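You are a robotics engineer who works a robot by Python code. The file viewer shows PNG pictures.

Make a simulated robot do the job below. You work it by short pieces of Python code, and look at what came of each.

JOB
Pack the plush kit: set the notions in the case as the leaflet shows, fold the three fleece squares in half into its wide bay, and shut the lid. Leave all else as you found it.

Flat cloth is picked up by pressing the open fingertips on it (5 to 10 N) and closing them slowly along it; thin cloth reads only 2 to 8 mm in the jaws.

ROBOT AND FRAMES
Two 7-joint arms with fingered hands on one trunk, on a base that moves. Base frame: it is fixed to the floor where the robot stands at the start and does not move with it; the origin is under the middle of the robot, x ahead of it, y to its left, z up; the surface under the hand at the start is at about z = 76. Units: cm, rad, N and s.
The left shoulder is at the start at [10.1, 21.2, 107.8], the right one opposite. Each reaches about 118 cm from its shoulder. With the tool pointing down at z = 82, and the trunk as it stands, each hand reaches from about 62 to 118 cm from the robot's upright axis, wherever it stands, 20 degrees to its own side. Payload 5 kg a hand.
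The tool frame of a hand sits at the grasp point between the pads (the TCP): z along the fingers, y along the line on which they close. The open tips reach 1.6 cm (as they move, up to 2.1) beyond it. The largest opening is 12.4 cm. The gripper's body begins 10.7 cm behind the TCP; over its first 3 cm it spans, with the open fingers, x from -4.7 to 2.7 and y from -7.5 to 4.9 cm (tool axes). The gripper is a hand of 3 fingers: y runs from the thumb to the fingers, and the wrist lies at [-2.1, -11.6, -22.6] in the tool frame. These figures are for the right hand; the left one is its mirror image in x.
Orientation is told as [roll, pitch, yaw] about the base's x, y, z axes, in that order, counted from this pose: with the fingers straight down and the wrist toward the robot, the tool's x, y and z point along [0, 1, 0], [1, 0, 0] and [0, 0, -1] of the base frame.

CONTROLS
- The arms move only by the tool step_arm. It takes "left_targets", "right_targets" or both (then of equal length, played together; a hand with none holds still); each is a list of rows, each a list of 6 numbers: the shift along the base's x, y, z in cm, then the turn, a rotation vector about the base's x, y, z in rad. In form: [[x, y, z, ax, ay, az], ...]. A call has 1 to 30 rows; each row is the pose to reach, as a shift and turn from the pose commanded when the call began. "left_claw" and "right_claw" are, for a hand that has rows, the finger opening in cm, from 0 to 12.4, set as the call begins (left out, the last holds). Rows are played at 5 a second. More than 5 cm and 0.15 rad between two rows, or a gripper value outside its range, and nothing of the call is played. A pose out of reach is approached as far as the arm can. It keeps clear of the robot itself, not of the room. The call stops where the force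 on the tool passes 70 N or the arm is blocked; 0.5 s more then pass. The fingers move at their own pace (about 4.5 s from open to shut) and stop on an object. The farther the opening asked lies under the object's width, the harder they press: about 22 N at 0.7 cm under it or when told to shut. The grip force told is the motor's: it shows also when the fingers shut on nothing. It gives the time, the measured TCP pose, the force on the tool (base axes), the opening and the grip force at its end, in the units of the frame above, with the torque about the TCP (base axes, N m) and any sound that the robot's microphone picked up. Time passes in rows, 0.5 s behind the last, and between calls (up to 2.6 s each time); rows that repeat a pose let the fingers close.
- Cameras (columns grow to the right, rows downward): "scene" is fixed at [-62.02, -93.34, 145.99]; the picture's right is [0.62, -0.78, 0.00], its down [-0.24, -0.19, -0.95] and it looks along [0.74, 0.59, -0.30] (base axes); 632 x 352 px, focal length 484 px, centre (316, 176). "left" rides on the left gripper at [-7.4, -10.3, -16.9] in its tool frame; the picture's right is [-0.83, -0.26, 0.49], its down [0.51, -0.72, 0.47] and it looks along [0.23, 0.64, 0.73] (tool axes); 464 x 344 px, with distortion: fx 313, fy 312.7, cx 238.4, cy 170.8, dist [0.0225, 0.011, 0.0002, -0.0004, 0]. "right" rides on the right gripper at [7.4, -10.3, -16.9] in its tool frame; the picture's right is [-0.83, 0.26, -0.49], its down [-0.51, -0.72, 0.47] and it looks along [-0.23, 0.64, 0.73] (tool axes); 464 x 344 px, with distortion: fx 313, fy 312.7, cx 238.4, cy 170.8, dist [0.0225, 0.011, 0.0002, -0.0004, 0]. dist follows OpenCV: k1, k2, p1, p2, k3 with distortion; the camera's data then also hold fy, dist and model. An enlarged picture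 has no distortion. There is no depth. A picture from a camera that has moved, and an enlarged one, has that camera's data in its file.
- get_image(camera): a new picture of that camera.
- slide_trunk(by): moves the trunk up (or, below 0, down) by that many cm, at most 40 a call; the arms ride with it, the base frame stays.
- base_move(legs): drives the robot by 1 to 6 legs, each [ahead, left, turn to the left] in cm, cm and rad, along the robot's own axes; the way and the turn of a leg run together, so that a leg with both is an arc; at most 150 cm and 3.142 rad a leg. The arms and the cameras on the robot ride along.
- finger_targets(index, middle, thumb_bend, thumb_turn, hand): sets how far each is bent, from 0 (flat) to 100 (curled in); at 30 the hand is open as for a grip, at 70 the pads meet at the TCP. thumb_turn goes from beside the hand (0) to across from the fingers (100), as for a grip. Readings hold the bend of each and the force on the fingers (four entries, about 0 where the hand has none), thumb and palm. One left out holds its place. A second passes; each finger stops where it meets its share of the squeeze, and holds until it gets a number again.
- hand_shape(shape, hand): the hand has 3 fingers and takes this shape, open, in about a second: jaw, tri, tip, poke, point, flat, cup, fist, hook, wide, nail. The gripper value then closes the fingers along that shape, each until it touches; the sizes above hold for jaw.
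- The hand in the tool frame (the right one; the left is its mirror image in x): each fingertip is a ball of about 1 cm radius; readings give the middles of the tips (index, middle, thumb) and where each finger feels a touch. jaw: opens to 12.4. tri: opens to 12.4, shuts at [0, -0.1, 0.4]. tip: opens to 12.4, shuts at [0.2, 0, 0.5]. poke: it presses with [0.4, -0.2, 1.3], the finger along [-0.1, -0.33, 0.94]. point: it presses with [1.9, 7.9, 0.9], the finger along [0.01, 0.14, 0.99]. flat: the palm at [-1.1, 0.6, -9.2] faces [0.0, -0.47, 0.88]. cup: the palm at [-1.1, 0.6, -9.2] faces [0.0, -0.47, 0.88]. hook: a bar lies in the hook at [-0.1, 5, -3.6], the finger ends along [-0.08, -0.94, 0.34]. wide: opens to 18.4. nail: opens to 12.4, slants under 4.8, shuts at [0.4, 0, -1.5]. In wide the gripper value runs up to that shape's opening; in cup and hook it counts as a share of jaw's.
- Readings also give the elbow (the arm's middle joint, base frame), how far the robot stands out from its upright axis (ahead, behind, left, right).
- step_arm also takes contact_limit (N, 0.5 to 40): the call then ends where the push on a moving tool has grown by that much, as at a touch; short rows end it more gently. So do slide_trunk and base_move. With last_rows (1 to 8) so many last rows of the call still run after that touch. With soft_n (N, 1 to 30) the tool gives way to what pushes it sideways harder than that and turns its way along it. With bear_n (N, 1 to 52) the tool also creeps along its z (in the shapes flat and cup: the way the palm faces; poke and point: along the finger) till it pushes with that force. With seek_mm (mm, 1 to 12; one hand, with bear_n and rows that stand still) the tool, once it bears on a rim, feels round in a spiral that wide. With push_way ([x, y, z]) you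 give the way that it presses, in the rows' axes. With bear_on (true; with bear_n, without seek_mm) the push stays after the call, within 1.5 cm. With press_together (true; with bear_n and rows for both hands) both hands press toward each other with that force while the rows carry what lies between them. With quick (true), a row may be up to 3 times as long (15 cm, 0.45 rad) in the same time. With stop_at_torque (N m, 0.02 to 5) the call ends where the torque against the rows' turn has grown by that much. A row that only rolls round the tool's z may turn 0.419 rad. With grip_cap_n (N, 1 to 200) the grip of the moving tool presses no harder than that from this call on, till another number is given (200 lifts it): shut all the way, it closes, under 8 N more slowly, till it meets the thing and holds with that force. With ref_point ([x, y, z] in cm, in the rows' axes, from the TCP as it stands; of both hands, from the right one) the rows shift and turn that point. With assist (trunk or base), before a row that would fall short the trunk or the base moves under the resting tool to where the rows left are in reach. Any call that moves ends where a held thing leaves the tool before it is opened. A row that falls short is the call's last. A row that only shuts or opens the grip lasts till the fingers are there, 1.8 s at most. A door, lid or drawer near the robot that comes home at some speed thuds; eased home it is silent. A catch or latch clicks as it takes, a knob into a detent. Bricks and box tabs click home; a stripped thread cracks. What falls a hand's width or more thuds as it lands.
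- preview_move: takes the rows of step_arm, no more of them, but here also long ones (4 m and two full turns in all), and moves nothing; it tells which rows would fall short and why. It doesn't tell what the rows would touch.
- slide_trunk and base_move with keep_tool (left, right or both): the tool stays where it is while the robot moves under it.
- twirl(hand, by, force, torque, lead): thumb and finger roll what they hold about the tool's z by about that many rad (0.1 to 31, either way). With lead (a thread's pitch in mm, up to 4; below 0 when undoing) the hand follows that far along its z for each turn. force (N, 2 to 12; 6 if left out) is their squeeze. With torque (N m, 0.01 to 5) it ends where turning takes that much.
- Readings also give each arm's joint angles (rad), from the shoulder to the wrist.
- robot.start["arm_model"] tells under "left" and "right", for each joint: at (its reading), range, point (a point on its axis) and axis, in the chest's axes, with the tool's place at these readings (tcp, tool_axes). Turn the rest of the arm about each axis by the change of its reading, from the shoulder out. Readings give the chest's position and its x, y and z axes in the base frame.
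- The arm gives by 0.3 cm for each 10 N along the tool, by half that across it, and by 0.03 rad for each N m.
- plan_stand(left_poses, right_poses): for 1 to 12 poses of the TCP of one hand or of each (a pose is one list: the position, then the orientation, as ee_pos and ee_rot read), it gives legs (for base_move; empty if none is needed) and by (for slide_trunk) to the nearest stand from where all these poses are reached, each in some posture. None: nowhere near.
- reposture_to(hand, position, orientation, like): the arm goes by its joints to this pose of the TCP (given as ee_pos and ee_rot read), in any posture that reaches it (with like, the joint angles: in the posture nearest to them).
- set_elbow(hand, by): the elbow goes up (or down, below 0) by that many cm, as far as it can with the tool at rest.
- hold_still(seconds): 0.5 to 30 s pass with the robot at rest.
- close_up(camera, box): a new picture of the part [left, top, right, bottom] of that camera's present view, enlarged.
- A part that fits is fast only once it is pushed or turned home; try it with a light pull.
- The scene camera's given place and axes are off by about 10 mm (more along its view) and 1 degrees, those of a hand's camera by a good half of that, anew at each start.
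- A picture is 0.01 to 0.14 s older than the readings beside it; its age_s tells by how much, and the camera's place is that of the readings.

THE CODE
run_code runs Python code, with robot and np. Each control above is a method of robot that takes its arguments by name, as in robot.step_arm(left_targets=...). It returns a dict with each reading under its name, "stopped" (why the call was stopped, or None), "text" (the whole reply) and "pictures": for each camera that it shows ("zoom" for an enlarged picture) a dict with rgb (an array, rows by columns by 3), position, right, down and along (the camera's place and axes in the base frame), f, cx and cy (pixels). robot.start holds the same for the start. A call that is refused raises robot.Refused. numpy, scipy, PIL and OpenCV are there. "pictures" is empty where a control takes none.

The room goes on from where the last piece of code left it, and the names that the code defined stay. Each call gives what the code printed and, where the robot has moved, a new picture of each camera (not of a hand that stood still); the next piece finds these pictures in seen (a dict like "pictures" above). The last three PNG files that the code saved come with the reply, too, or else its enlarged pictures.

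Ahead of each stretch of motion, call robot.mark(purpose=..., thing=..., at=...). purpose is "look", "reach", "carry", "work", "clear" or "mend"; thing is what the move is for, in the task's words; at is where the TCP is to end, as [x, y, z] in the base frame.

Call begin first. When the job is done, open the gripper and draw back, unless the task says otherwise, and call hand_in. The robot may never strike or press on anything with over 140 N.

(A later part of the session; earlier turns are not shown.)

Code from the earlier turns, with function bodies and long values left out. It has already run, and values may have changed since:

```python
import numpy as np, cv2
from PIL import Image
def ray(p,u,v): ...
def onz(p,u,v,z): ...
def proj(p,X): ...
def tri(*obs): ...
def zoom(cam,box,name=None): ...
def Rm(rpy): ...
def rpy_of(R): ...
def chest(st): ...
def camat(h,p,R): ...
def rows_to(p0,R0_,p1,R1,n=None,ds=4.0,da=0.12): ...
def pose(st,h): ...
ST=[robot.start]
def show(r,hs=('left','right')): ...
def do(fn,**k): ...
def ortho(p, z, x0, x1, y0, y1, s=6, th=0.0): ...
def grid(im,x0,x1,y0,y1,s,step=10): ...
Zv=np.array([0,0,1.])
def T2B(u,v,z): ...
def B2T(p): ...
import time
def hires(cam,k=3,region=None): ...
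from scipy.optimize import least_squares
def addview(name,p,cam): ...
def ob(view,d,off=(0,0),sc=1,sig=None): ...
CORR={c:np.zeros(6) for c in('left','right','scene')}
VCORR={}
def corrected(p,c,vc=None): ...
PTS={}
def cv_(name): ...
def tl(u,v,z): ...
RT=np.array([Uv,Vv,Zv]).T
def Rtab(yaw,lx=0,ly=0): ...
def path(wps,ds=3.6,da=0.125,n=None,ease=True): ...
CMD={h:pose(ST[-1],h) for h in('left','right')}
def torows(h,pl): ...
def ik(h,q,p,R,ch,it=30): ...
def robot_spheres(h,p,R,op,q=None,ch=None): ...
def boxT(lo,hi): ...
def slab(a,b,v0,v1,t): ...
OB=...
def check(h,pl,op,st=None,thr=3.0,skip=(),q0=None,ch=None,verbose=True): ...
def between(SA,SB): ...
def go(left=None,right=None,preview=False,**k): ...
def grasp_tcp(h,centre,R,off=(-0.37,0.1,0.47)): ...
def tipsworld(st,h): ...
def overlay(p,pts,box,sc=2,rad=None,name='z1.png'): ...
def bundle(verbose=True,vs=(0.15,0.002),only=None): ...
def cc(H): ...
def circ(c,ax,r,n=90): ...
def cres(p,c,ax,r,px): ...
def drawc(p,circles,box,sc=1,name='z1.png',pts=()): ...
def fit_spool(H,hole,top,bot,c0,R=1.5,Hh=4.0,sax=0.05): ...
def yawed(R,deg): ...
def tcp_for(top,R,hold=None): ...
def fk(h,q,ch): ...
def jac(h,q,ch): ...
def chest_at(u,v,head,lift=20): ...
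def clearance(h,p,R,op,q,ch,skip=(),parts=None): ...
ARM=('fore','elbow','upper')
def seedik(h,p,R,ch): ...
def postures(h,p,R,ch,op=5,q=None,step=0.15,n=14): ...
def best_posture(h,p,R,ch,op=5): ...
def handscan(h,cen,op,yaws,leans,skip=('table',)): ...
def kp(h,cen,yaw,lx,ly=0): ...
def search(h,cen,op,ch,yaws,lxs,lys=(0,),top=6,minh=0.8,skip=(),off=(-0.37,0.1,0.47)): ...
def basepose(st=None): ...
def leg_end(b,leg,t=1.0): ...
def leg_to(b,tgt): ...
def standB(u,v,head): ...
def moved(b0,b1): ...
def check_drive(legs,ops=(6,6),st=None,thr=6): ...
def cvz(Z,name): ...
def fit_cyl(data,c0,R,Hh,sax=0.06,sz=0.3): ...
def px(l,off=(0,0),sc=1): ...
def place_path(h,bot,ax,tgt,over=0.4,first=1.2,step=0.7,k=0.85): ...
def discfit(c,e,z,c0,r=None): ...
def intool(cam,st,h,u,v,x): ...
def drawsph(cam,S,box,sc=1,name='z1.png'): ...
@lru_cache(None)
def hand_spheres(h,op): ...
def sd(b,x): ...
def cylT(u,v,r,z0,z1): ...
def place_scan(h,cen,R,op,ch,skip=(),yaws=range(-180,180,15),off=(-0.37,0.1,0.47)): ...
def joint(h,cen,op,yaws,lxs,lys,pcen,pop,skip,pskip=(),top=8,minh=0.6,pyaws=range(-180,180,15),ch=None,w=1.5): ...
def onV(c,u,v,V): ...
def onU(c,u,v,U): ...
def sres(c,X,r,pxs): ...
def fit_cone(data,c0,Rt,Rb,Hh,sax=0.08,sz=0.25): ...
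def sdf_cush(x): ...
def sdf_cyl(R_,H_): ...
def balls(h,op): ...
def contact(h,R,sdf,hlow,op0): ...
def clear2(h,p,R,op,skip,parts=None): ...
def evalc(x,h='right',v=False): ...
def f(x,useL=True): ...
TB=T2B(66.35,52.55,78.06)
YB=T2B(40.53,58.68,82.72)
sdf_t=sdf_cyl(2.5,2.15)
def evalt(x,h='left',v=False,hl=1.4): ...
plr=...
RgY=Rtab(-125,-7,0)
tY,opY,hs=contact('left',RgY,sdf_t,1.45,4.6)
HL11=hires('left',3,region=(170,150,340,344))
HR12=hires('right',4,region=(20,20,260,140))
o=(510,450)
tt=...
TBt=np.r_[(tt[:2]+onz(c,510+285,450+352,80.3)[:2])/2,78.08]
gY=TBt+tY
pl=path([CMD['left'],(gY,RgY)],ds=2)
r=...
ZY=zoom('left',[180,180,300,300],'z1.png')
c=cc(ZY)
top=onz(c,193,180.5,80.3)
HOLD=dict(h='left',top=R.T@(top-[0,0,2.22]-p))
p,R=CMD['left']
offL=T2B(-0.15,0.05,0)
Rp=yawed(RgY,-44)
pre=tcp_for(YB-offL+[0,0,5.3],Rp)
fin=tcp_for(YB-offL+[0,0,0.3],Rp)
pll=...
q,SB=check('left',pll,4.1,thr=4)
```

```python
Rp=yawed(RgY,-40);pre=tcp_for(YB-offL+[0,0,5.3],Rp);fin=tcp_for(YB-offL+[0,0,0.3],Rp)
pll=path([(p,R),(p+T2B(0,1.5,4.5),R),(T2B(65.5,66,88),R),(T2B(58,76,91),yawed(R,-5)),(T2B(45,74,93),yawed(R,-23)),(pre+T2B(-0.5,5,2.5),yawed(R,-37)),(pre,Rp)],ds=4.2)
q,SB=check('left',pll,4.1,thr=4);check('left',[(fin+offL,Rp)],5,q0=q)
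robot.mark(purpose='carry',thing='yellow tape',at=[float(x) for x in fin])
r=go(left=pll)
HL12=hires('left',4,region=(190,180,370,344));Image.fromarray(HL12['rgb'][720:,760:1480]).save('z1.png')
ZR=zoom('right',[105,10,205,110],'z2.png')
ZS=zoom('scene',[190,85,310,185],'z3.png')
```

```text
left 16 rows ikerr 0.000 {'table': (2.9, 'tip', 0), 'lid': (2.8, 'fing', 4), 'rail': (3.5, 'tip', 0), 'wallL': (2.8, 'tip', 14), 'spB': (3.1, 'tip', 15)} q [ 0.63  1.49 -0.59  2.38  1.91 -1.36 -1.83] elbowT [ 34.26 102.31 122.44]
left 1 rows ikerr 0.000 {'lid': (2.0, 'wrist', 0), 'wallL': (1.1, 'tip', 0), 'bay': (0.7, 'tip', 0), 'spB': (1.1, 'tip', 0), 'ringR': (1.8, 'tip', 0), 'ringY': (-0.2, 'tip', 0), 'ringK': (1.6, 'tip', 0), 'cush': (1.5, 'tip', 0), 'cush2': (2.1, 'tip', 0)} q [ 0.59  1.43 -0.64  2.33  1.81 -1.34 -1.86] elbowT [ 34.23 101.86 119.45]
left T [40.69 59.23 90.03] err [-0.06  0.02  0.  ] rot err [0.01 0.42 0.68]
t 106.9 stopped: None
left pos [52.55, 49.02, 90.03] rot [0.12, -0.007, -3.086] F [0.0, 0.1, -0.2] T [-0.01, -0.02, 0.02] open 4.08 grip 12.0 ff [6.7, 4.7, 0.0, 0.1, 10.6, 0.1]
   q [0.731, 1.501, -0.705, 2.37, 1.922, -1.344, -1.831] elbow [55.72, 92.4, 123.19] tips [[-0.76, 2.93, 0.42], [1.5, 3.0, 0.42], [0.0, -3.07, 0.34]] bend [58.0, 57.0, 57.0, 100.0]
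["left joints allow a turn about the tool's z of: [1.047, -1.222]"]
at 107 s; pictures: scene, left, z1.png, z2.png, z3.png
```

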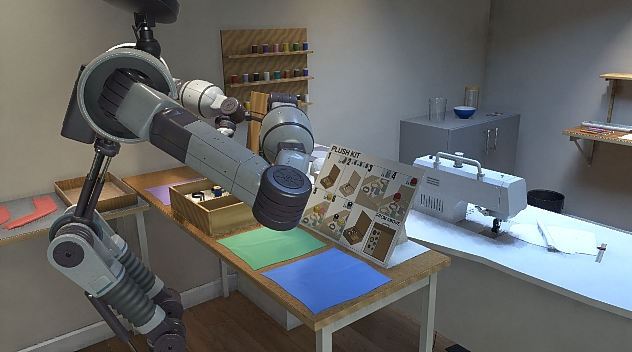

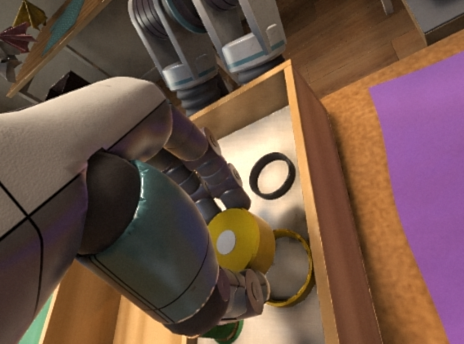

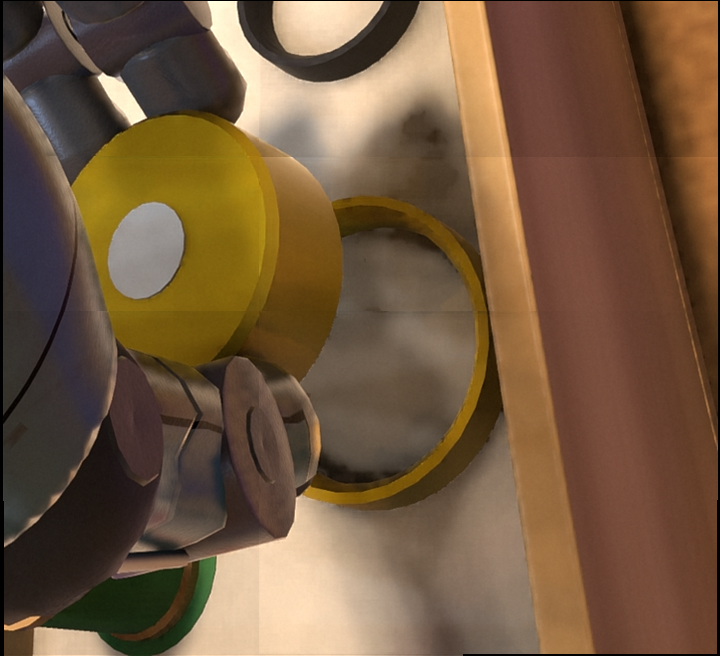

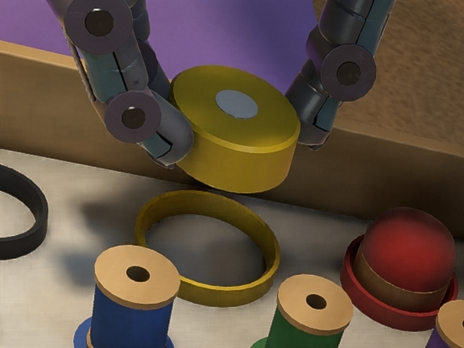

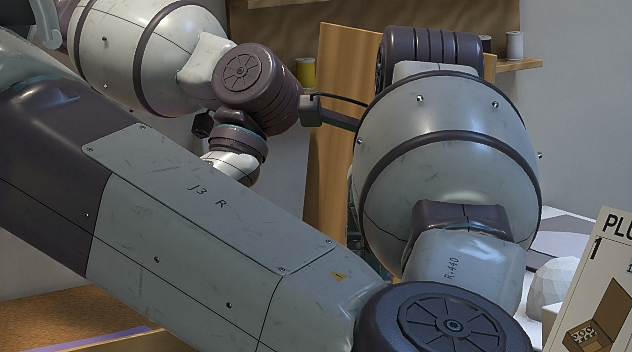

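```python
o=(760,720);c=cc(HL12)
def f(x): return np.r_[cres(c,np.r_[x[:2],83.72],Zv,x[3],px([(335,200),(385,197),(440,225),(478,280),(489,340),(465,420),(410,485),(345,505),(305,497)],o)),cres(c,np.r_[x[:2],83.72],Zv,x[2],px([(430,232),(465,275),(477,340),(455,412),(405,473),(345,492)],o))]
s=least_squares(f,np.r_[YB[:2],2.75,3.08]);print('ring told',B2T(np.r_[s.x[:2],0]),s.x[2:],np.round(s.fun,2))
off=np.r_[YB[:2]-s.x[:2],0];print('off',off@RT);cL=corrected(HL12,CORR['left'],np.r_[off,0,0,0]);zr=cvz(ZR,'R12')
p,R=pose(ST[-1],'left');b0=p+R@HOLD['top']+off;print('pred',B2T(b0))
def f(x):
    ax=np.array([x[3],x[4],1.]);ax/=np.linalg.norm(ax);b=x[:3]
    r=[(proj(cL,b+2.24*ax)-px((146.5,250.5),o))/cL['f']*20*2,(proj(zr,b+2.24*ax)-[236.5,104])/zr['f']*45*2,
       cres(cL,b+2.05*ax,ax,2.5,px([(235,122),(268,175),(279,230),(265,295),(240,345)],o)),cres(cL,b,ax,2.5,px([(305,165),(335,215),(343,265),(330,330),(305,375)],o)),
       cres(zr,b,ax,2.5,px([(195,178),(225,191),(255,193),(283,183)])),cres(zr,b+2.05*ax,ax,2.5,px([(300,125),(285,148),(255,153),(215,140)]))]
    return np.r_[np.concatenate(r)/0.04,(b[2]-b0[2])/0.25,x[3]/0.1,x[4]/0.1]
s=least_squares(f,np.r_[b0,0,0]);bot=s.x[:3];ax=np.r_[s.x[3:],1];ax/=np.linalg.norm(ax);print(B2T(bot),ax@RT,np.round(s.fun,1))
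drawc(zr,[(bot,ax,2.5),(bot+2.05*ax,ax,2.5),(YB+[0,0,1.0],Zv,3.08)],(110,40,340,320),2);
```

```text
ring told [40.82 58.53  0.  ] [2.79 3.03] [-0.02 -0.   -0.01  0.02  0.04 -0.05 -0.01  0.01  0.02 -0.02  0.05  0.03 -0.07 -0.01  0.02]
off [-0.29  0.15  0.  ]
pred [40.33 58.8  88.02]
[40.42 58.78 88.21] [ 0.03 -0.    1.  ] [-2.9  3.5 -2.8 -3.7  3.5  1.2  1.  -1.5 -2.4  1.3 -0.1 -0.8 -2.  -2.4 -3.  -1.1 -0.9  2.9  1.7  1.5  2.3 -1.2  0.7  0.3 -0.1]
at 107 s; pictures: z1.png
```

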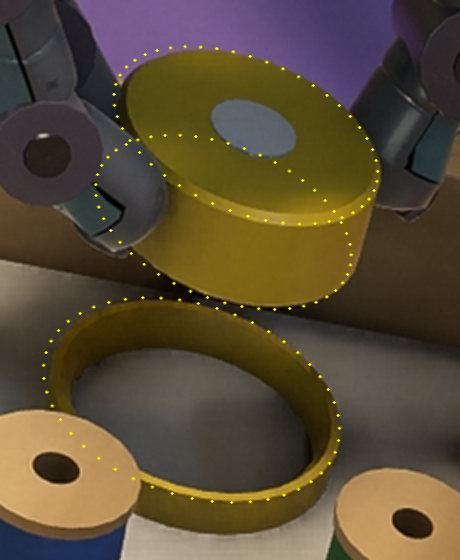

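```python
print(ST[-1]['time'],ST[-1]['left_ee_pos'])
pl=place_path('left',bot,ax,T2B(40.54,58.68,82.72),k=0.4,over=0.2,step=0.7)
check('left',[(a+off,b) for a,b in pl],4.1)
z0=CMD['left'][0][2]
r=go(left=pl,contact_limit=3);print('went down',z0-CMD['left'][0][2],'of',bot[2]-82.72)
ZR2=zoom('right',[105,30,205,110],'z1.png');ZY=zoom('left',[190,190,310,310],'z2.png')
```

```text
106.9 [52.55, 49.02, 90.03]
left 8 rows ikerr 0.000 {'wallL': (1.1, 'thumb', 7), 'spB': (1.2, 'tip', 7), 'lid': (2.2, 'wrist', 7), 'ringY': (-1.0, 'tip', 7), 'bay': (0.0, 'tip', 7), 'cush': (1.7, 'tip', 7), 'ringR': (1.9, 'tip', 7), 'ringK': (1.2, 'tip', 7), 'cush2': (2.5, 'tip', 7)} q [ 0.68  1.44 -0.76  2.33  1.8  -1.3  -1.87] elbowT [ 34.52 101.76 120.19]
left T [40.76 59.2  85.25] err [-0.09  0.09  0.9 ] rot err [-0.01  0.48  0.46]
t 109.7 stopped: stopped in row 8 (left hand): the force on the tool changed by as much as was asked; the commanded pose now lies on the row's line, as far along as the tool got
left pos [52.61, 48.97, 85.25] rot [0.125, 0.005, -3.09] F [0.3, -0.2, 0.5] T [0.04, 0.08, -0.02] open 4.08 grip 11.7 ff [7.1, 4.9, 0.0, 0.1, 10.4, 0.0]
   q [0.679, 1.45, -0.747, 2.33, 1.82, -1.307, -1.857] elbow [55.81, 91.89, 120.5] tips [[-0.76, 2.93, 0.42], [1.5, 3.0, 0.42], [0.0, -3.07, 0.34]] bend [58.0, 57.0, 57.0, 100.0]
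["left joints allow a turn about the tool's z of: [1.396, -1.571]", "stopped in row 8 (left hand): the force on the tool changed by as much as was asked; the commanded pose now lies on the row's line, as far along as the tool got"]
went down 4.779969440864804 of 5.487651421131005
at 110 s; pictures: scene, left, z1.png, z2.png
```

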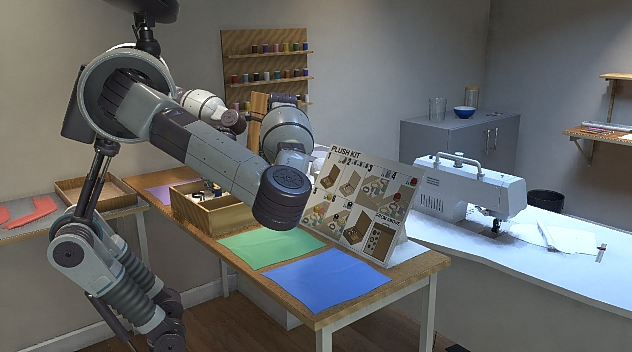

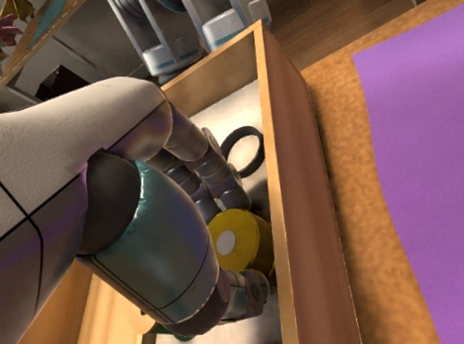

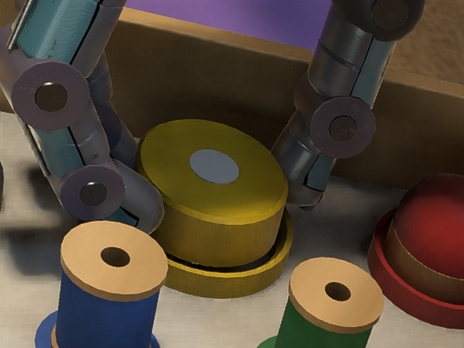

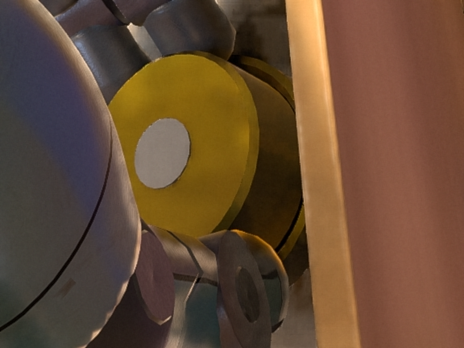

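```python
robot.mark(purpose='clear',thing='yellow tape',at=[float(x) for x in CMD['left'][0]+[0,0,6]])
r=go(left=[CMD['left']],left_claw=5.6)
ZR2=zoom('right',[105,30,205,110],'z1.png')
c7=cv_('L7');cs3=cv_('S3');cL4=cv_('L4');c10=cv_('R10')
def f(x):
    t=np.r_[x[:2],x[2]];b=np.r_[x[:2],78.06]
    return np.r_[cres(cs3,t,Zv,x[3],px([(663,265),(709,266),(686,257)],(800,720))),cres(cs3,b,Zv,x[4],px([(664,298),(686,306),(707,299)],(800,720))),
      cres(cL4,t,Zv,x[3],px([(119,292),(100,270),(95,316)],(570,120))),cres(cL4,b,Zv,x[4],px([(132,315),(122,338)],(570,120))),cres(c10,t,Zv,x[3],px([(150,265),(170,259),(250,323)],(300,240))),
      cres(c7,t,Zv,x[3],px([(197,690),(205,655),(268,690)],(480,330))),cres(c7,b,Zv,x[4],px([(335,650),(346,690)],(480,330))),(t-PTS['pot'])[:2]*2]
s=least_squares(f,np.r_[PTS['pot'],1.85,1.8]);print(B2T(s.x[:3]),s.x[3:],np.round(s.fun,2),B2T(PTS['pot']));POT=s.x
cR5=cv_('R5');print('black ring outer/inner',np.array(cres(cR5,PTS['blk'],Zv,0,px([(479,325),(683,325),(581,241),(489,325),(673,325),(581,249),(581,407)],(80,520)))),B2T(PTS['blk']))
drawc(cs3,[(POT[:3],Zv,POT[3]),(np.r_[POT[:2],78.06],Zv,POT[4])],(1440,960,1540,1040),5,name='z2.png');
```

```text
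left T [40.75 59.19 85.24] err [-0.01 -0.   -0.01] rot err [-0.02 -0.13  0.06]
t 111.1 stopped: None
left pos [52.6, 48.97, 85.24] rot [0.126, 0.007, -3.089] F [0.0, -0.2, -0.1] T [0.04, 0.01, -0.02] open 5.52 grip 0.2 ff [0.1, 0.0, 0.0, 0.1, 0.0, 0.1]
   q [0.679, 1.452, -0.747, 2.33, 1.819, -1.307, -1.857] elbow [55.8, 91.9, 120.6] tips [[-0.83, 3.72, 0.5], [1.6, 3.8, 0.53], [0.09, -3.94, 0.26]] bend [52.0, 52.0, 53.0, 100.0]
["left joints allow a turn about the tool's z of: [1.396, -1.571]"]
[62.86 37.68 80.79] [1.82 1.68] [-0.01 -0.01 -0.08  0.14  0.11 -0.11  0.04 -0.07  0.03 -0.12  0.04  0.08  0.12 -0.    0.11 -0.11 -0.08 -0.08  0.02 -0.05  0.09] [62.89 37.64 80.93]
black ring outer/inner [2.28 2.37 2.39 2.06 2.13 2.16 2.01] [31.92 58.81 83.68]
at 111 s; pictures: scene, left, z1.png, z2.png
```

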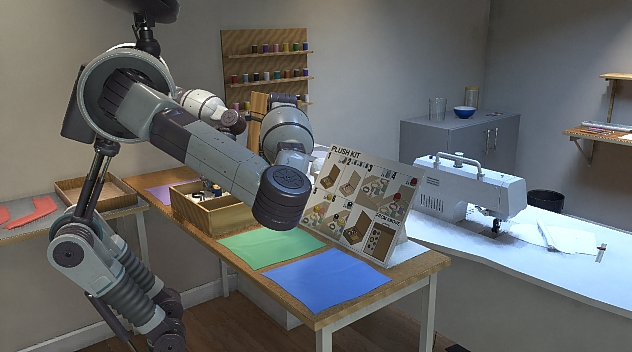

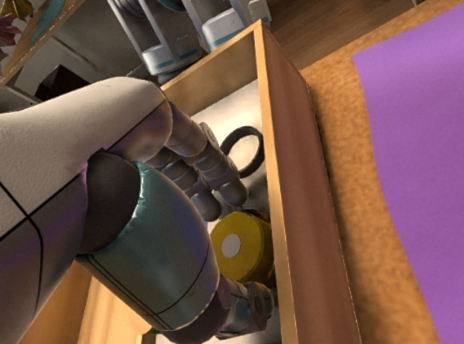

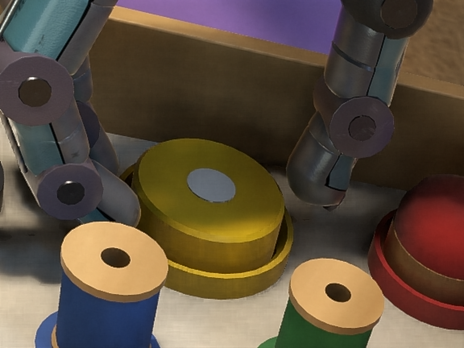

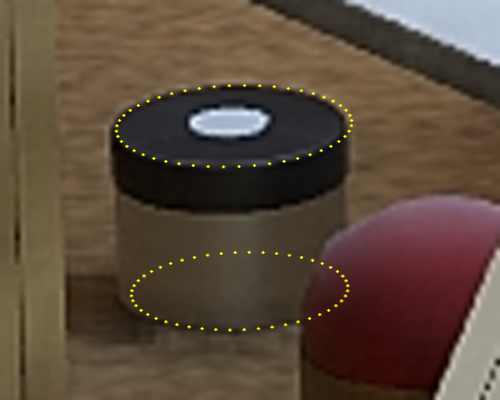

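```python
OB['tape']=cylT(40.54,58.68,2.5,82,85.0);OB.pop('pot',None)
PB=T2B(62.87,37.66,78.06);KB=T2B(31.92,58.8,82.72);sdf_p=sdf_cyl(1.8,2.75)
def pot_search(h,ch,yaws,lxs,lys,top=8,minc=1.0):
    out=[]
    for lx in lxs:
      for ly in lys:
        R=Rtab(0,lx,ly);t0,op,hs=contact(h,R,sdf_p,1.25 if abs(lx)>25 else 1.6,3.2)
        if hs.max()>3.2: continue
        for y in yaws:
            Ry=yawed(np.eye(3),y);R1_=Ry@R;p=PB+Ry@t0
            c=min(clear2(h,p,R1_,op+1.3,('table',)),clear2(h,p,R1_,op+1.3,(),parts=('body','wrist','cam')))
            ct=clear2(h,p,R1_,op+1.3,(),parts=('fing','thumb','tip'))
            if c[0]<minc or ct[0]<-0.05: continue
            b=best_posture(h,p,R1_,ch)
            if b: out.append((min(c[0],b[0][0]),(y,lx,ly),np.round(hs,1),c,b[0],b[1],b[3],t0,op))
    out.sort(key=lambda o:-o[0]);n=0
    for o in out:
        _,lx,ly=o[1];R=Rtab(0,lx,ly);ps=[]
        for py in range(-180,180,15):
            Ry=yawed(np.eye(3),py);pp=KB+Ry@o[7]+[0,0,0.45];c2=clear2(h,pp,Ry@R,o[8]+0.8,('bay','ringK'))
            if c2[0]<0.3: continue
            b=best_posture(h,pp,Ry@R,ch)
            if b and b[0][0]>2: ps.append((c2[0],py,c2[1:],b[0],b[1]))
        ps.sort(key=lambda x:-x[0]);print(*o[:7],'| place',ps[:2]);n+=1
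        if n>=top:break
    return out
ch=chest(ST[-1]);t0=time.time()
print('left');oL=pot_search('left',ch,range(-220,0,10),range(-60,61,10),(-10,0,10))
print('right');oR=pot_search('right',ch,range(-20,200,10),range(-60,21,10),(-20,-10,0,10),minc=0.6);print(time.time()-t0)
```

```text
left
2.2 (-140, 0, -10) [2.3 2.3 1.6] (2.4, 'lid', 'fing') (2.2, 'lid', 'fore') 0.44 [ 56.65  79.62 122.45] | place [(1.4, -165, ('tape', 'tip'), (8.8, 'lid', 'fore'), 0.12), (1.1, -180, ('tape', 'tip'), (7.7, 'lid', 'fore'), 0.12)]
2.1 (-150, 0, -10) [2.3 2.3 1.6] (2.1, 'wallB', 'fing') (2.3, 'lid', 'fore') 0.68 [ 55.2   79.46 115.18] | place [(1.4, -165, ('tape', 'tip'), (8.8, 'lid', 'fore'), 0.12), (1.1, -180, ('tape', 'tip'), (7.7, 'lid', 'fore'), 0.12)]
2.1 (-120, 10, -10) [2.4 2.  1.6] (2.3, 'socket', 'body') (2.1, 'lid', 'fore') 0.28 [ 56.78  79.85 125.09] | place [(1.3, -165, ('tape', 'tip'), (7.1, 'lid', 'fore'), 0.14), (1.2, 165, ('tape', 'tip'), (6.1, 'lid', 'fore'), 0.12)]
2.0 (-180, -50, -10) [1.2 3.1 1.4] (2.0, 'wallB', 'fing') (3.4, 'lid', 'fore') 0.12 [ 50.75  83.5  109.58] | place []
2.0 (-180, -40, -10) [1.3 2.8 1.2] (2.0, 'wallB', 'fing') (3.9, 'lid', 'fore') 0.18 [ 54.79  81.14 116.74] | place []
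2.0 (-180, -30, -10) [1.4 2.6 1.3] (2.0, 'wallB', 'fing') (3.3, 'lid', 'fore') 0.4 [ 55.23  79.84 115.94] | place []
1.9 (-200, -50, 0) [1.2 3.1 2. ] (1.9, 'socket', 'thumb') (2.2, 'lid', 'fore') 0.11 [ 48.17  80.28 102.02] | place []
1.8 (-210, -40, 10) [1.3 2.8 2.6] (2.0, 'wallB', 'fing') (1.8, 'lid', 'fore') 0.11 [ 51.75  82.24 110.02] | place []
right
1.4 (100, -20, 10) [2.4 1.6 3.2] (2.1, 'socket', 'body') (1.4, 'lid', 'fore') 0.14 [ 45.64  10.66 129.18] | place [(0.9, 0, ('tape', 'tip'), (8.7, 'wallF', 'fore'), 0.19), (0.4, 15, ('tape', 'tip'), (8.8, 'wallR', 'fore'), 0.21)]
1.2 (180, 20, 0) [1.6 2.4 2.1] (1.2, 'wallB', 'fing') (1.2, 'leaf', 'fore') 0.13 [ 45.67  10.78 128.97] | place [(1.6, -165, ('tape', 'tip'), (7.7, 'lid', 'fore'), 0.3), (1.4, -180, ('wallF', 'fing'), (8.7, 'lid', 'fore'), 0.4)]
1.1 (160, 0, -10) [2.3 2.3 1.6] (1.1, 'socket', 'thumb') (1.3, 'lid', 'fore') 0.15 [ 46.12  14.42 124.38] | place [(1.9, 0, ('wallL', 'tip'), (8.7, 'wallF', 'fore'), 0.28), (1.5, -15, ('spB', 'tip'), (10.4, 'wallF', 'fore'), 0.27)]
1.0 (130, -20, 0) [2.4 1.6 2.3] (1.6, 'socket', 'body') (1.0, 'leaf', 'fore') 0.25 [ 45.75  12.85 122.57] | place [(1.1, 0, ('spB', 'fing'), (8.0, 'wallF', 'fore'), 0.17), (0.7, 15, ('tape', 'tip'), (8.5, 'wallF', 'fore'), 0.17)]
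1.0 (110, -20, 10) [2.4 1.6 3.2] (2.5, 'socket', 'body') (1.0, 'lid', 'fore') 0.29 [ 45.63  10.59 126.31] | place [(0.9, 0, ('tape', 'tip'), (8.7, 'wallF', 'fore'), 0.19), (0.4, 15, ('tape', 'tip'), (8.8, 'wallR', 'fore'), 0.21)]
1.0 (150, -10, -10) [2.4 2.  1.6] (1.0, 'socket', 'thumb') (1.1, 'lid', 'fore') 0.12 [ 46.16  15.79 123.29] | place [(1.8, 0, ('spB', 'fing'), (8.4, 'wallF', 'fore'), 0.22), (1.2, 15, ('wallL', 'tip'), (8.8, 'wallF', 'fore'), 0.17)]
1.0 (140, -10, 0) [2.  1.6 2.1] (2.3, 'wallB', 'fing') (1.0, 'lid', 'fore') 0.27 [ 45.79  11.54 125.74] | place [(1.3, -180, ('wallL', 'fing'), (7.8, 'lid', 'fore'), 0.15), (1.2, 0, ('tape', 'tip'), (8.4, 'wallF', 'fore'), 0.22)]
1.0 (150, 0, 0) [1.6 1.6 1.8] (1.4, 'wallB', 'fing') (1.0, 'leaf', 'fore') 0.32 [ 45.34   9.18 126.54] | place [(1.6, -180, ('wallF', 'fing'), (8.2, 'lid', 'fore'), 0.23), (1.4, -165, ('wallF', 'fing'), (8.2, 'lid', 'fore'), 0.17)]
22.427046298980713
at 111 s; pictures: none, as the robot has not moved
```

```python
ZS=zoom('scene',[170,70,330,160]);cz=corrected(ZS,CORR['scene']);st=ST[-1]
S_=[s for h,op in(('left',5.5),('right',4.7)) for s in robot_spheres(h,*pose(st,h),op,st[h+'_joint angles'],chest(st)) if s[2] in('fore','wrist','cam')]
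drawsph(cz,S_,(0,0,632,352),2)
pts=fk('left',st['left_joint angles'],chest(st))[2];print(np.linalg.norm(pts[5]-pts[4]),np.linalg.norm(pts[4]-pts[3]))
```

```text
30.03137957588176 14.574988817805897
at 111 s; pictures: z1.png
```

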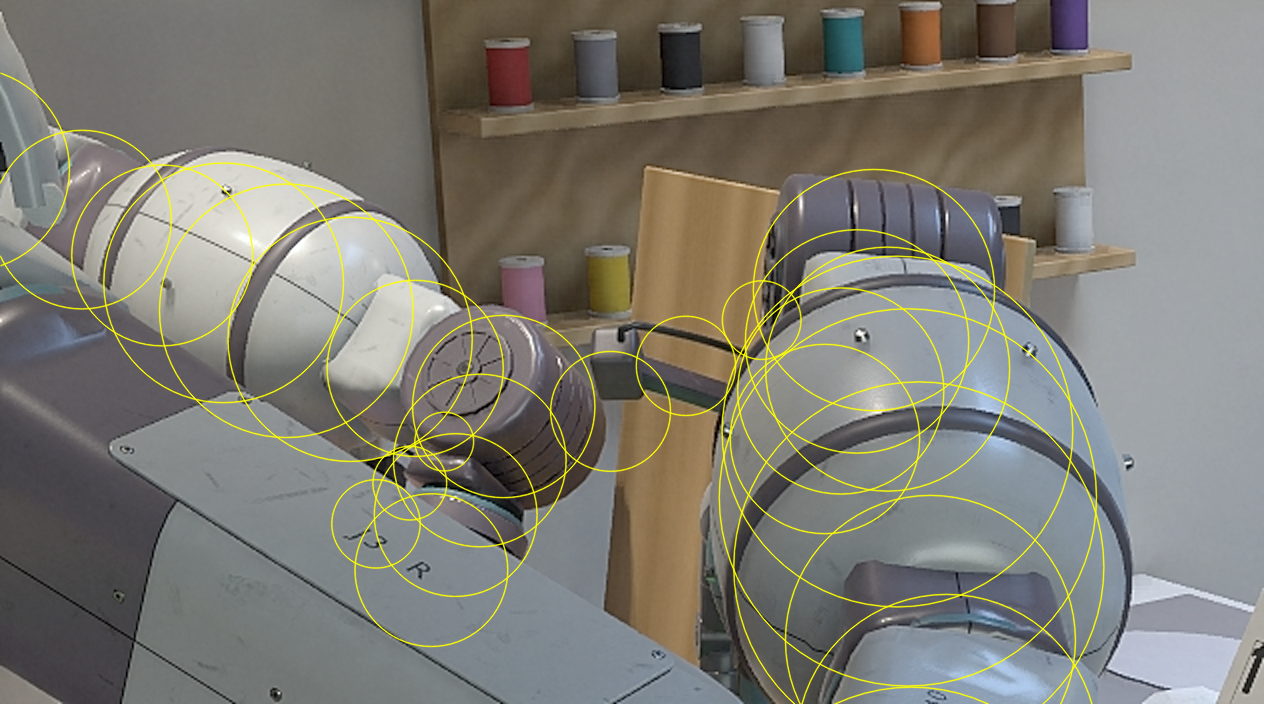

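```python
def robot_spheres(h,p,R,op,q=None,ch=None):
    S=[(p+R@a,r,n) for a,r,n in hand_spheres(h,op)]
    if q is not None:
        _,_,pts,axs=fk(h,q,ch);w,e,s=pts[5],pts[3],pts[1];f0=pts[4]
        for t,r in((0.17,4.6),(0.33,6.2),(0.45,7.0),(0.58,7.1),(0.7,6.6),(0.85,5.4),(1,4.8)): S.append((w*(1-t)+f0*t,r,'fore'))
        for sg in(-1,1): S.append((w+sg*1.6*axs[5],3.7,'fore'))
        S.append(((f0+e)/2,5.5,'fore'));S.append((e,6.5,'elbow'))
        for t in(0.15,0.3,0.45,0.6,0.75): S.append((e*(1-t)+s*t,6,'upper'))
    return S
print('here');oL=pot_search('left',ch,range(-190,-110,5),range(-35,11,5),(-20,-15,-10,-5),top=10,minc=1.3)
```

```text
here
2.3 (-135, 0, -20) [3.2 3.2 1.6] (2.7, 'socket', 'body') (2.3, 'lid', 'fore') 0.37 [ 54.45  82.17 117.58] | place [(1.0, -165, ('tape', 'tip'), (2.1, 'lid', 'fore'), 0.22)]
2.2 (-140, 0, -20) [3.2 3.2 1.6] (2.2, 'socket', 'body') (2.9, 'lid', 'fore') 0.35 [ 55.51  80.48 118.27] | place [(1.0, -165, ('tape', 'tip'), (2.1, 'lid', 'fore'), 0.22)]
2.1 (-175, -35, -15) [1.7 3.1 1.2] (2.1, 'wallB', 'fing') (3.2, 'lid', 'fore') 0.29 [ 55.26  80.09 116.5 ] | place []
2.1 (-140, 0, -15) [2.8 2.8 1.6] (2.5, 'lid', 'fing') (2.1, 'lid', 'fore') 0.46 [ 55.33  80.88 118.38] | place [(1.2, -165, ('tape', 'tip'), (3.9, 'lid', 'fore'), 0.17), (0.9, 165, ('tape', 'tip'), (2.1, 'lid', 'fore'), 0.14)]
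2.0 (-180, -35, -10) [1.3 2.7 1.2] (2.0, 'wallB', 'fing') (2.7, 'lid', 'fore') 0.29 [ 55.01  80.56 116.42] | place []
2.0 (-180, -30, -10) [1.4 2.6 1.3] (2.0, 'wallB', 'fing') (2.5, 'lid', 'fore') 0.33 [ 56.66  78.65 119.63] | place []
2.0 (-165, -15, -15) [2.5 3.1 1.6] (2.0, 'wallB', 'fing') (2.6, 'lid', 'fore') 0.41 [ 57.11  77.82 120.13] | place [(0.8, -180, ('tape', 'tip'), (3.7, 'lid', 'fore'), 0.17), (0.8, -165, ('wallL', 'thumb'), (5.8, 'lid', 'fore'), 0.16)]
2.0 (-160, -10, -15) [2.6 3.  1.6] (2.0, 'wallB', 'fing') (2.5, 'lid', 'fore') 0.43 [ 57.06  77.88 119.98] | place [(1.0, -165, ('wallL', 'thumb'), (4.9, 'lid', 'fore'), 0.16), (0.8, -180, ('tape', 'tip'), (3.7, 'lid', 'fore'), 0.17)]
2.0 (-155, -10, -15) [2.6 3.  1.6] (2.0, 'wallB', 'fing') (2.2, 'lid', 'fore') 0.49 [ 55.65  80.   117.84] | place [(1.0, -165, ('wallL', 'thumb'), (4.9, 'lid', 'fore'), 0.16), (0.8, -180, ('tape', 'tip'), (3.7, 'lid', 'fore'), 0.17)]
2.0 (-145, -5, -15) [2.7 2.9 1.6] (2.3, 'lid', 'fing') (2.0, 'lid', 'fore') 0.45 [ 55.44  80.88 118.91] | place [(1.2, -165, ('wallL', 'thumb'), (4.3, 'lid', 'fore'), 0.16), (0.8, -180, ('tape', 'tip'), (3.7, 'lid', 'fore'), 0.17)]
at 111 s; pictures: none, as the robot has not moved
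```

```python
RgK=Rtab(-160,-12,-13);tK,opK,hs=contact('left',RgK,sdf_p,1.4,3.2);gK=PB+tK;print(B2T(gK),opK,hs,clear2('left',gK,RgK,4.6,('table',)))
for o_ in postures('left',gK,RgK,ch,4.6): print(o_[0],o_[1],o_[3])
p,R=CMD['left']
entry=gK+T2B(2.0,24,6.5);preK=gK+T2B(0.8,2,4.5)
pl1=path([(p,R),(p+[0,0,5],R),(T2B(41,66,92.5),Rtab(-160,-8)),(T2B(46,76,92),Rtab(-150,-9,-3)),(T2B(58,77,90),Rtab(-150,-11,-9)),(T2B(65,71,88),Rtab(-155,-12,-12)),(entry,RgK)],ds=4.2)
pl2=path([(entry,RgK),(preK+T2B(0.8,6,1),RgK),(preK,RgK)],ds=3.2)+path([(preK,RgK),(gK,RgK)],ds=2)
q1,_=check('left',pl1,5.5,thr=4);q2,_=check('left',pl2,4.6,q0=q1,thr=4)
go(left=pl1+pl2,preview=True)
```

```text
[62.85 38.   80.35] 3.2666490282598155 [2.18 2.68 1.4 ] (1.8, 'wallB', 'fing')
(-3.8, 'lid', 'fore') 0.04 [43.38 72.68 92.64]
(-2.5, 'lid', 'fore') 0.11 [44.58 74.51 94.47]
(-2.0, 'lid', 'fore') 0.18 [45.77 76.08 96.42]
(-1.4, 'lid', 'fore') 0.25 [46.94 77.4  98.45]
(-0.8, 'lid', 'fore') 0.31 [ 48.07  78.46 100.51]
(-0.2, 'lid', 'fore') 0.37 [ 49.15  79.28 102.57]
(0.3, 'lid', 'fore') 0.42 [ 50.17  79.89 104.61]
(0.7, 'lid', 'fore') 0.47 [ 51.14  80.3  106.63]
(1.1, 'lid', 'fore') 0.52 [ 52.06  80.53 108.61]
(1.4, 'lid', 'fore') 0.57 [ 52.93  80.6  110.56]
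(1.6, 'lid', 'fore') 0.61 [ 53.75  80.52 112.48]
(1.8, 'lid', 'fore') 0.63 [ 54.53  80.3  114.38]
(1.9, 'lid', 'fore') 0.58 [ 55.27  79.94 116.26]
(2.0, 'lid', 'fore') 0.52 [ 55.98  79.44 118.12]
left 15 rows ikerr 0.000 {'lid': (1.8, 'fing', 14), 'wallL': (1.8, 'tip', 0), 'bay': (3.3, 'tip', 0), 'spB': (1.5, 'tip', 0), 'ringR': (3.3, 'tip', 0), 'ringY': (2.3, 'tip', 0), 'ringK': (3.4, 'tip', 0), 'cush': (2.3, 'tip', 0), 'cush2': (2.6, 'tip', 0), 'tape': (1.2, 'tip', 0), 'iron': (2.1, 'cam', 13)} q [ 0.98  1.1  -0.66  1.57  2.02 -1.86 -2.14] elbowT [ 42.24  93.07 109.37]
left 12 rows ikerr 0.000 {'lid': (-0.9, 'fore', 11), 'iron': (3.2, 'cam', 0), 'wallB': (1.8, 'fing', 11), 'socket': (2.5, 'body', 11), 'table': (0.3, 'tip', 11), 'rail': (3.2, 'tip', 11)} q [ 1.09  0.73 -0.8   1.53  1.83 -1.71 -1.9 ] elbowT [ 47.81  78.24 100.03]
['every row is in reach']
at 111 s; pictures: scene
```

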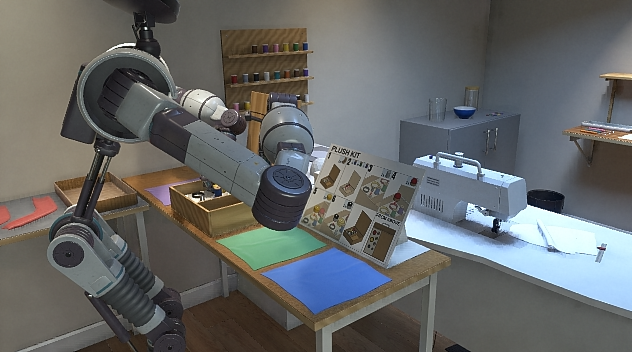

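```python
print([(i,s['time'],list(s['pictures'].keys())) for i,s in enumerate(ST) if s.get('pictures')][:12])
a=tri((cv_('R2'),828,152),(cv_('L0'),478/2,290/2));print('handle front',B2T(a[0]),a[1])
c2=cv_('R2')
for u,v in((873,58),(855,85),(840,115)): print([onU(c2,u,v,U) for U in(B2T(a[0])[0],)])
print('base corners',[B2T(onz(c2,u,v,76.5)) for u,v in((757,168),(835,223),(790,93))])
```

```text
[(0, 0.0, ['scene', 'right', 'left'])]
handle front [83.02 84.06 83.36] [0.14 0.14]
[array([ 83.02, 103.65,  89.78])]
[array([ 83.02, 102.31,  85.93])]
[array([83.02, 96.45, 83.49])]
base corners [array([76.59, 83.  , 76.5 ]), array([89.2 , 83.14, 76.5 ]), array([ 76.89, 111.15,  76.5 ])]
at 111 s; pictures: none, as the robot has not moved
```

```python
OB['iron']=boxT((76,82,70),(95,112,90))
entry=gK+T2B(2.6,24,6.5)
pl1=path([(p,R),(p+[0,0,5],R),(T2B(41,66,92.5),Rtab(-160,-8)),(T2B(46,76,92),Rtab(-150,-9,-3)),(T2B(58,77,90),Rtab(-150,-11,-9)),(T2B(65.5,71,88),Rtab(-155,-12,-12)),(entry,RgK)],ds=4.2)
q1,_=check('left',pl1,5.5,thr=3)
robot.mark(purpose='reach',thing='black pot',at=[float(x) for x in gK])
r=go(left=pl1)
ZR2=zoom('right',[50,30,250,140],'z1.png')
for o_ in postures('left',entry,RgK,ch,5.5,q=np.array(r['left_joint angles']),n=16)[-18:]:
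    q=o_[2]
    pl2=path([(entry,RgK),(preK+T2B(0.8,6,1),RgK),(preK,RgK),(gK,RgK)],ds=3.2);worst=99
    for a,b in pl2:
        q,_=ik('left',q,a,b,ch);worst=min(worst,clearance('left',a,b,4.6,q,ch,parts=ARM)[0])
    print(o_[1],o_[3],'->',B2T(fk('left',q,ch)[2][3]),worst)
```

```text
left 15 rows ikerr 0.000 {'lid': (2.1, 'fore', 0), 'wallL': (1.8, 'tip', 0), 'spB': (1.5, 'tip', 0), 'ringY': (2.3, 'tip', 0), 'cush': (2.3, 'tip', 0), 'cush2': (2.6, 'tip', 0), 'tape': (1.3, 'tip', 0)} q [ 0.99  1.09 -0.66  1.55  2.01 -1.87 -2.14] elbowT [ 42.57  92.66 109.15]
left T [65.43 61.99 86.8 ] err [-0.02 -0.01 -0.05] rot err [ 0.16 -0.18  0.13]
t 114.6 stopped: None
left pos [77.3, 46.36, 86.8] rot [0.213, -0.218, -3.056] F [-0.2, -0.4, -0.3] T [0.06, 0.02, -0.03] open 5.54 grip 0.0 ff [0.0, 0.1, 0.1, 0.1, 0.1, 0.0]
   q [1.028, 1.115, -0.724, 1.555, 2.033, -1.84, -2.152] elbow [62.0, 81.6, 110.32] tips [[-0.83, 3.72, 0.5], [1.6, 3.8, 0.53], [0.09, -3.94, 0.26]] bend [52.0, 52.0, 53.0, 100.0]
["left joints allow a turn about the tool's z of: [1.047, -1.92]"]
0.06 [ 41.79  91.54 106.2 ] -> [46.4  76.81 97.49] -1.7
0.12 [ 42.34  92.38 108.31] -> [47.38 77.83 99.24] -1.2
0.17 [ 42.86  93.03 110.31] -> [ 48.34  78.68 101.02] -0.6
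0.2 [ 43.39  93.41 112.04] -> [ 49.29  79.37 102.84] -0.1
0.24 [ 43.87  93.7  113.68] -> [ 50.21  79.9  104.69] 0.3
0.27 [ 44.33  93.87 115.19] -> [ 51.1   80.28 106.55] 0.7
0.3 [ 44.78  93.96 116.6 ] -> [ 51.97  80.51 108.41] 1.1
0.33 [ 45.2   93.97 117.93] -> [ 52.79  80.6  110.26] 1.3
0.36 [ 45.62  93.92 119.21] -> [ 53.59  80.55 112.1 ] 1.6
0.38 [ 46.04  93.82 120.44] -> [ 54.35  80.37 113.93] 1.7
0.41 [ 46.45  93.65 121.66] -> [ 55.07  80.06 115.74] 1.9
0.43 [ 46.88  93.44 122.88] -> [ 55.76  79.62 117.53] 1.9
0.46 [ 47.32  93.15 124.12] -> [ 56.41  79.05 119.3 ] 2.0
0.47 [ 47.79  92.79 125.39] -> [ 57.02  78.37 121.05] 2.0
0.44 [ 48.28  92.35 126.72] -> [ 57.6   77.55 122.76] 1.9
0.36 [ 48.81  91.79 128.11] -> [ 58.12  76.62 124.43] 1.8
0.25 [ 49.39  91.1  129.58] -> [ 58.6   75.58 126.05] 1.6
0.14 [ 50.02  90.24 131.13] -> [ 59.03  74.43 127.6 ] 1.3
at 115 s; pictures: scene, left, z1.png
```

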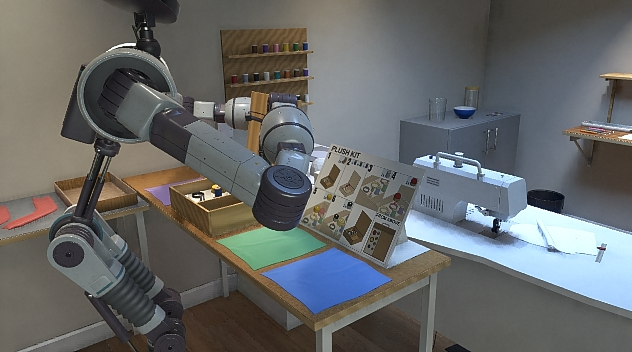

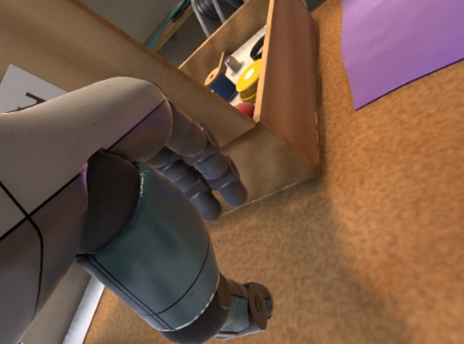

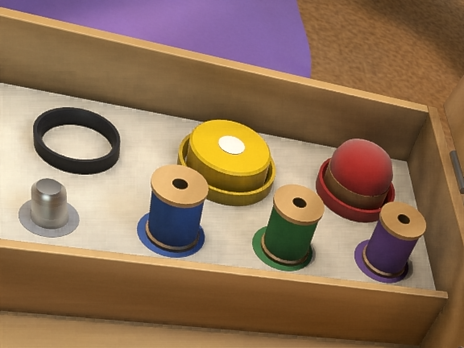

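```python
r=do('set_elbow',hand='left',by=13);show(r,['left'])
pp,RR=pose(r,'left')
if np.linalg.norm(pp-CMD['left'][0])>0.25: CMD['left']=(pp,RR)
pl2=path([CMD['left'],(preK+T2B(0.9,6,1),RgK),(preK,RgK)],ds=3.2)
q2,_=check('left',pl2+path([(preK,RgK),(gK,RgK)],ds=2),4.6,thr=4)
if B2T(fk('left',q2,chest(r))[2][3])[2]>112:
    r=go(left=pl2,left_claw=4.7)
    print(clearance('left',*pose(r,'left'),4.6,r['left_joint angles'],chest(r),parts=ARM))
    HL13=hires('left',3,region=(170,150,340,344));Image.fromarray(HL13['rgb'][450:,510:1020]).save('z1.png')
```

```text
t 117.1 stopped: None
left pos [77.34, 46.39, 86.84] rot [0.215, -0.216, -3.056] F [0.2, -0.1, -0.1] T [0.02, 0.04, -0.03] open 5.54 grip 0.1 ff [0.0, 0.0, 0.0, 0.1, 0.0, 0.0]
   q [1.782, 1.223, -1.759, 1.559, 2.323, -1.569, -2.34] elbow [66.0, 81.2, 122.99] tips [[-0.83, 3.72, 0.5], [1.6, 3.8, 0.53], [0.09, -3.94, 0.26]] bend [52.0, 52.0, 53.0, 100.0]
[]
left 12 rows ikerr 0.000 {'lid': (1.3, 'fing', 7), 'wallB': (1.8, 'fing', 11), 'handle': (4.0, 'fore', 7), 'socket': (2.5, 'body', 11), 'table': (0.3, 'tip', 11), 'rail': (3.2, 'tip', 11)} q [ 1.71  0.86 -1.76  1.54  2.33 -1.29 -2.14] elbowT [ 55.84  79.62 117.62]
left T [63.67 39.98 84.81] err [ 0.01 -0.02 -0.04] rot err [ 0.05 -0.21  0.27]
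t 119.4 stopped: None
left pos [70.81, 25.25, 84.81] rot [0.215, -0.218, -3.054] F [0.0, 0.1, 0.1] T [-0.02, -0.02, 0.02] open 4.56 grip 0.3 ff [0.1, 0.0, 0.0, 0.0, 0.0, 0.0]
   q [1.765, 0.916, -1.751, 1.583, 2.346, -1.335, -2.107] elbow [71.61, 67.99, 120.0] tips [[-0.87, 3.29, 0.44], [1.59, 3.29, 0.51], [0.03, -3.32, 0.37]] bend [55.0, 54.0, 56.0, 100.0]
["left joints allow a turn about the tool's z of: [1.396, -1.571]"]
(2.0, 'lid', 'fore')
at 119 s; pictures: scene, left, z1.png
```

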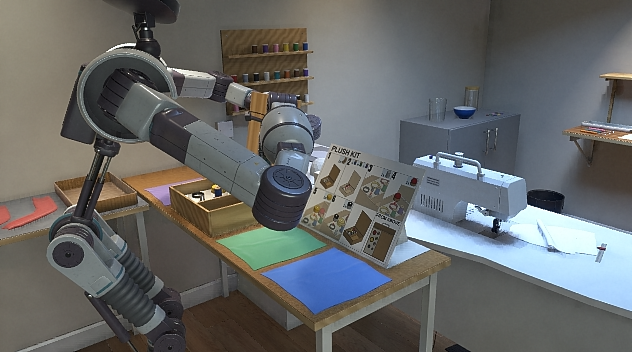

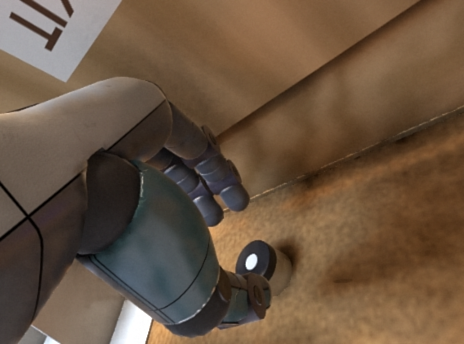

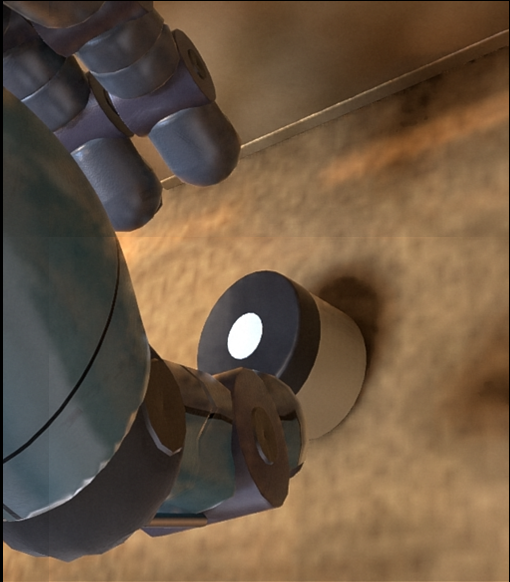

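```python
o=(510,450);c=cc(HL13)
def f(x):
    t=np.r_[x[:2],x[2]];b=np.r_[x[:2],78.08]
    return np.r_[cres(c,t,Zv,x[3],px([(197,355),(215,303),(255,271),(288,280),(299,320),(285,365)],o)),cres(c,b,Zv,x[3]-0.05,px([(352,318),(367,355),(355,400),(320,436)],o)),(proj(c,t+[0,0,0.12])-px((245,336),o))/c['f']*25]
s=least_squares(f,np.r_[POT[:3],1.8]);print(B2T(s.x[:3]),s.x[3],np.round(s.fun,2))
PBt=np.r_[s.x[:2],78.08];POTH=s.x[2]-78.08;POTR=s.x[3]
assert np.linalg.norm(PBt-PB)<0.7
gK=PBt+tK;pl=path([CMD['left'],(gK+T2B(0.1,0.3,2.2),RgK),(gK,RgK)],ds=1.8);check('left',pl,4.6)
r=go(left=pl,contact_limit=4)
if r['stopped'] is None or CMD['left'][0][2]-gK[2]<0.3: r=go(left=[(CMD['left'][0],RgK)]*2,left_claw=2.2,grip_cap_n=10)
ZK=zoom('left',[185,185,295,295],'z1.png');ZK['cam']='left'
```

```text
[63.06 37.63 80.85] 1.8062495889058896 [ 0.01 -0.    0.    0.02 -0.01 -0.05  0.02  0.02 -0.04  0.03 -0.05 -0.05]
left 4 rows ikerr 0.000 {'lid': (1.2, 'fing', 0), 'wallB': (2.0, 'fing', 2), 'table': (0.3, 'tip', 3), 'socket': (2.5, 'body', 3)} q [ 1.71  0.86 -1.76  1.53  2.33 -1.29 -2.14] elbowT [ 55.91  79.49 117.7 ]
left T [63.05 37.96 80.66] err [ 0.01 -0.02  0.29] rot err [ 0.09 -0.32  0.15]
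t 122.2 stopped: stopped in row 4 (left hand): the force on the tool changed by as much as was asked; the commanded pose now lies on the row's line, as far along as the tool got
left pos [69.77, 23.41, 80.66] rot [0.215, -0.216, -3.056] F [-0.4, 0.0, 0.6] T [0.04, -0.05, -0.01] open 4.62 grip 0.2 ff [0.1, 0.0, 0.0, 0.0, 0.5, 0.0]
   q [1.703, 0.86, -1.752, 1.536, 2.325, -1.29, -2.131] elbow [71.71, 65.71, 117.82] tips [[-0.87, 3.29, 0.44], [1.59, 3.29, 0.51], [0.03, -3.32, 0.37]] bend [55.0, 54.0, 55.0, 100.0]
["left joints allow a turn about the tool's z of: [1.396, -1.745]", "stopped in row 4 (left hand): the force on the tool changed by as much as was asked; the commanded pose now lies on the row's line, as far along as the tool got"]
left T [63.01 37.95 80.67] err [-0.04 -0.01  0.01] rot err [-0.3  -0.02 -0.3 ]
t 123.0 stopped: None
left pos [69.73, 23.41, 80.67] rot [0.22, -0.223, -3.065] F [-0.2, -0.4, -0.1] T [0.06, -0.02, -0.04] open 3.12 grip 6.0 ff [0.6, 0.5, 0.1, 0.0, 1.2, 0.0]
   q [1.7, 0.859, -1.749, 1.531, 2.33, -1.3, -2.143] elbow [71.71, 65.59, 117.62] tips [[-0.9, 2.54, 0.47], [1.52, 2.39, 0.52], [0.02, -2.79, 0.43]] bend [60.0, 60.0, 60.0, 100.0]
["left joints allow a turn about the tool's z of: [1.396, -1.745]"]
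at 123 s; pictures: scene, left, z1.png
```

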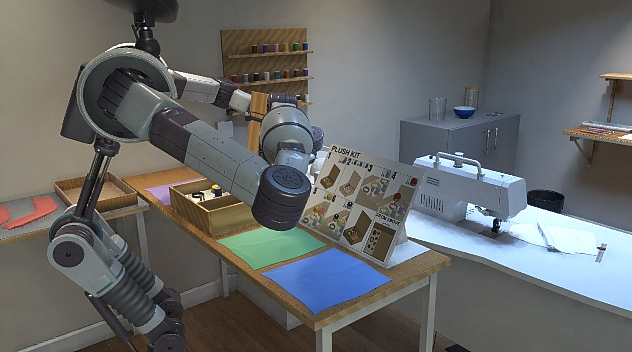

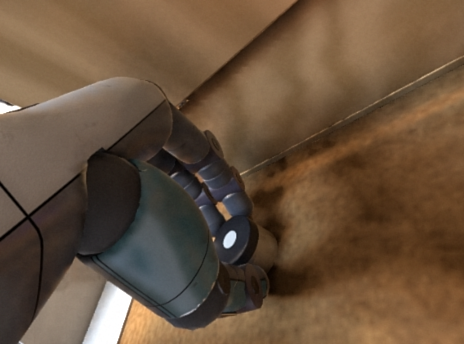

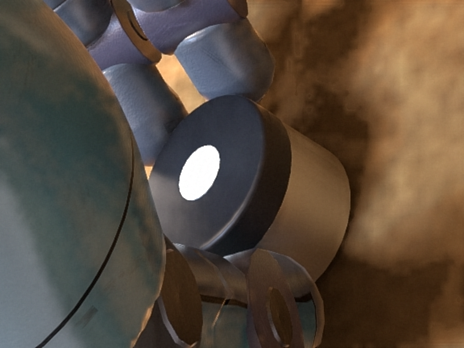

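```python
p,R=CMD['left']
r=go(left=[(p+[0,0,-0.12],R)]*2)
ZK=zoom('left',[185,185,295,295],'z1.png');ZK['cam']='left'
p,R=pose(r,'left');top=onz(cc(ZK),199,172,80.97)
print([B2T(x) for x in tipsworld(r,'left')])
```

```text
left T [63.02 37.94 80.58] err [-0.03 -0.02  0.04] rot err [-0.3  -0.02 -0.3 ]
t 123.6 stopped: None
left pos [69.74, 23.4, 80.58] rot [0.22, -0.223, -3.065] F [0.2, -0.1, 0.8] T [0.05, 0.01, -0.03] open 3.16 grip 7.1 ff [3.6, 1.7, 0.0, 0.0, 5.3, 0.0]
   q [1.698, 0.857, -1.749, 1.529, 2.328, -1.3, -2.143] elbow [71.71, 65.59, 117.62] tips [[-0.88, 2.55, 0.45], [1.52, 2.39, 0.52], [-0.04, -2.56, 0.32]] bend [60.0, 61.0, 60.0, 100.0]
["left joints allow a turn about the tool's z of: [1.396, -1.745]"]
[array([60.29, 37.9 , 80.53]), array([61.22, 35.72, 80.94]), array([65.35, 38.62, 79.7 ])]
at 124 s; pictures: scene, z1.png
```

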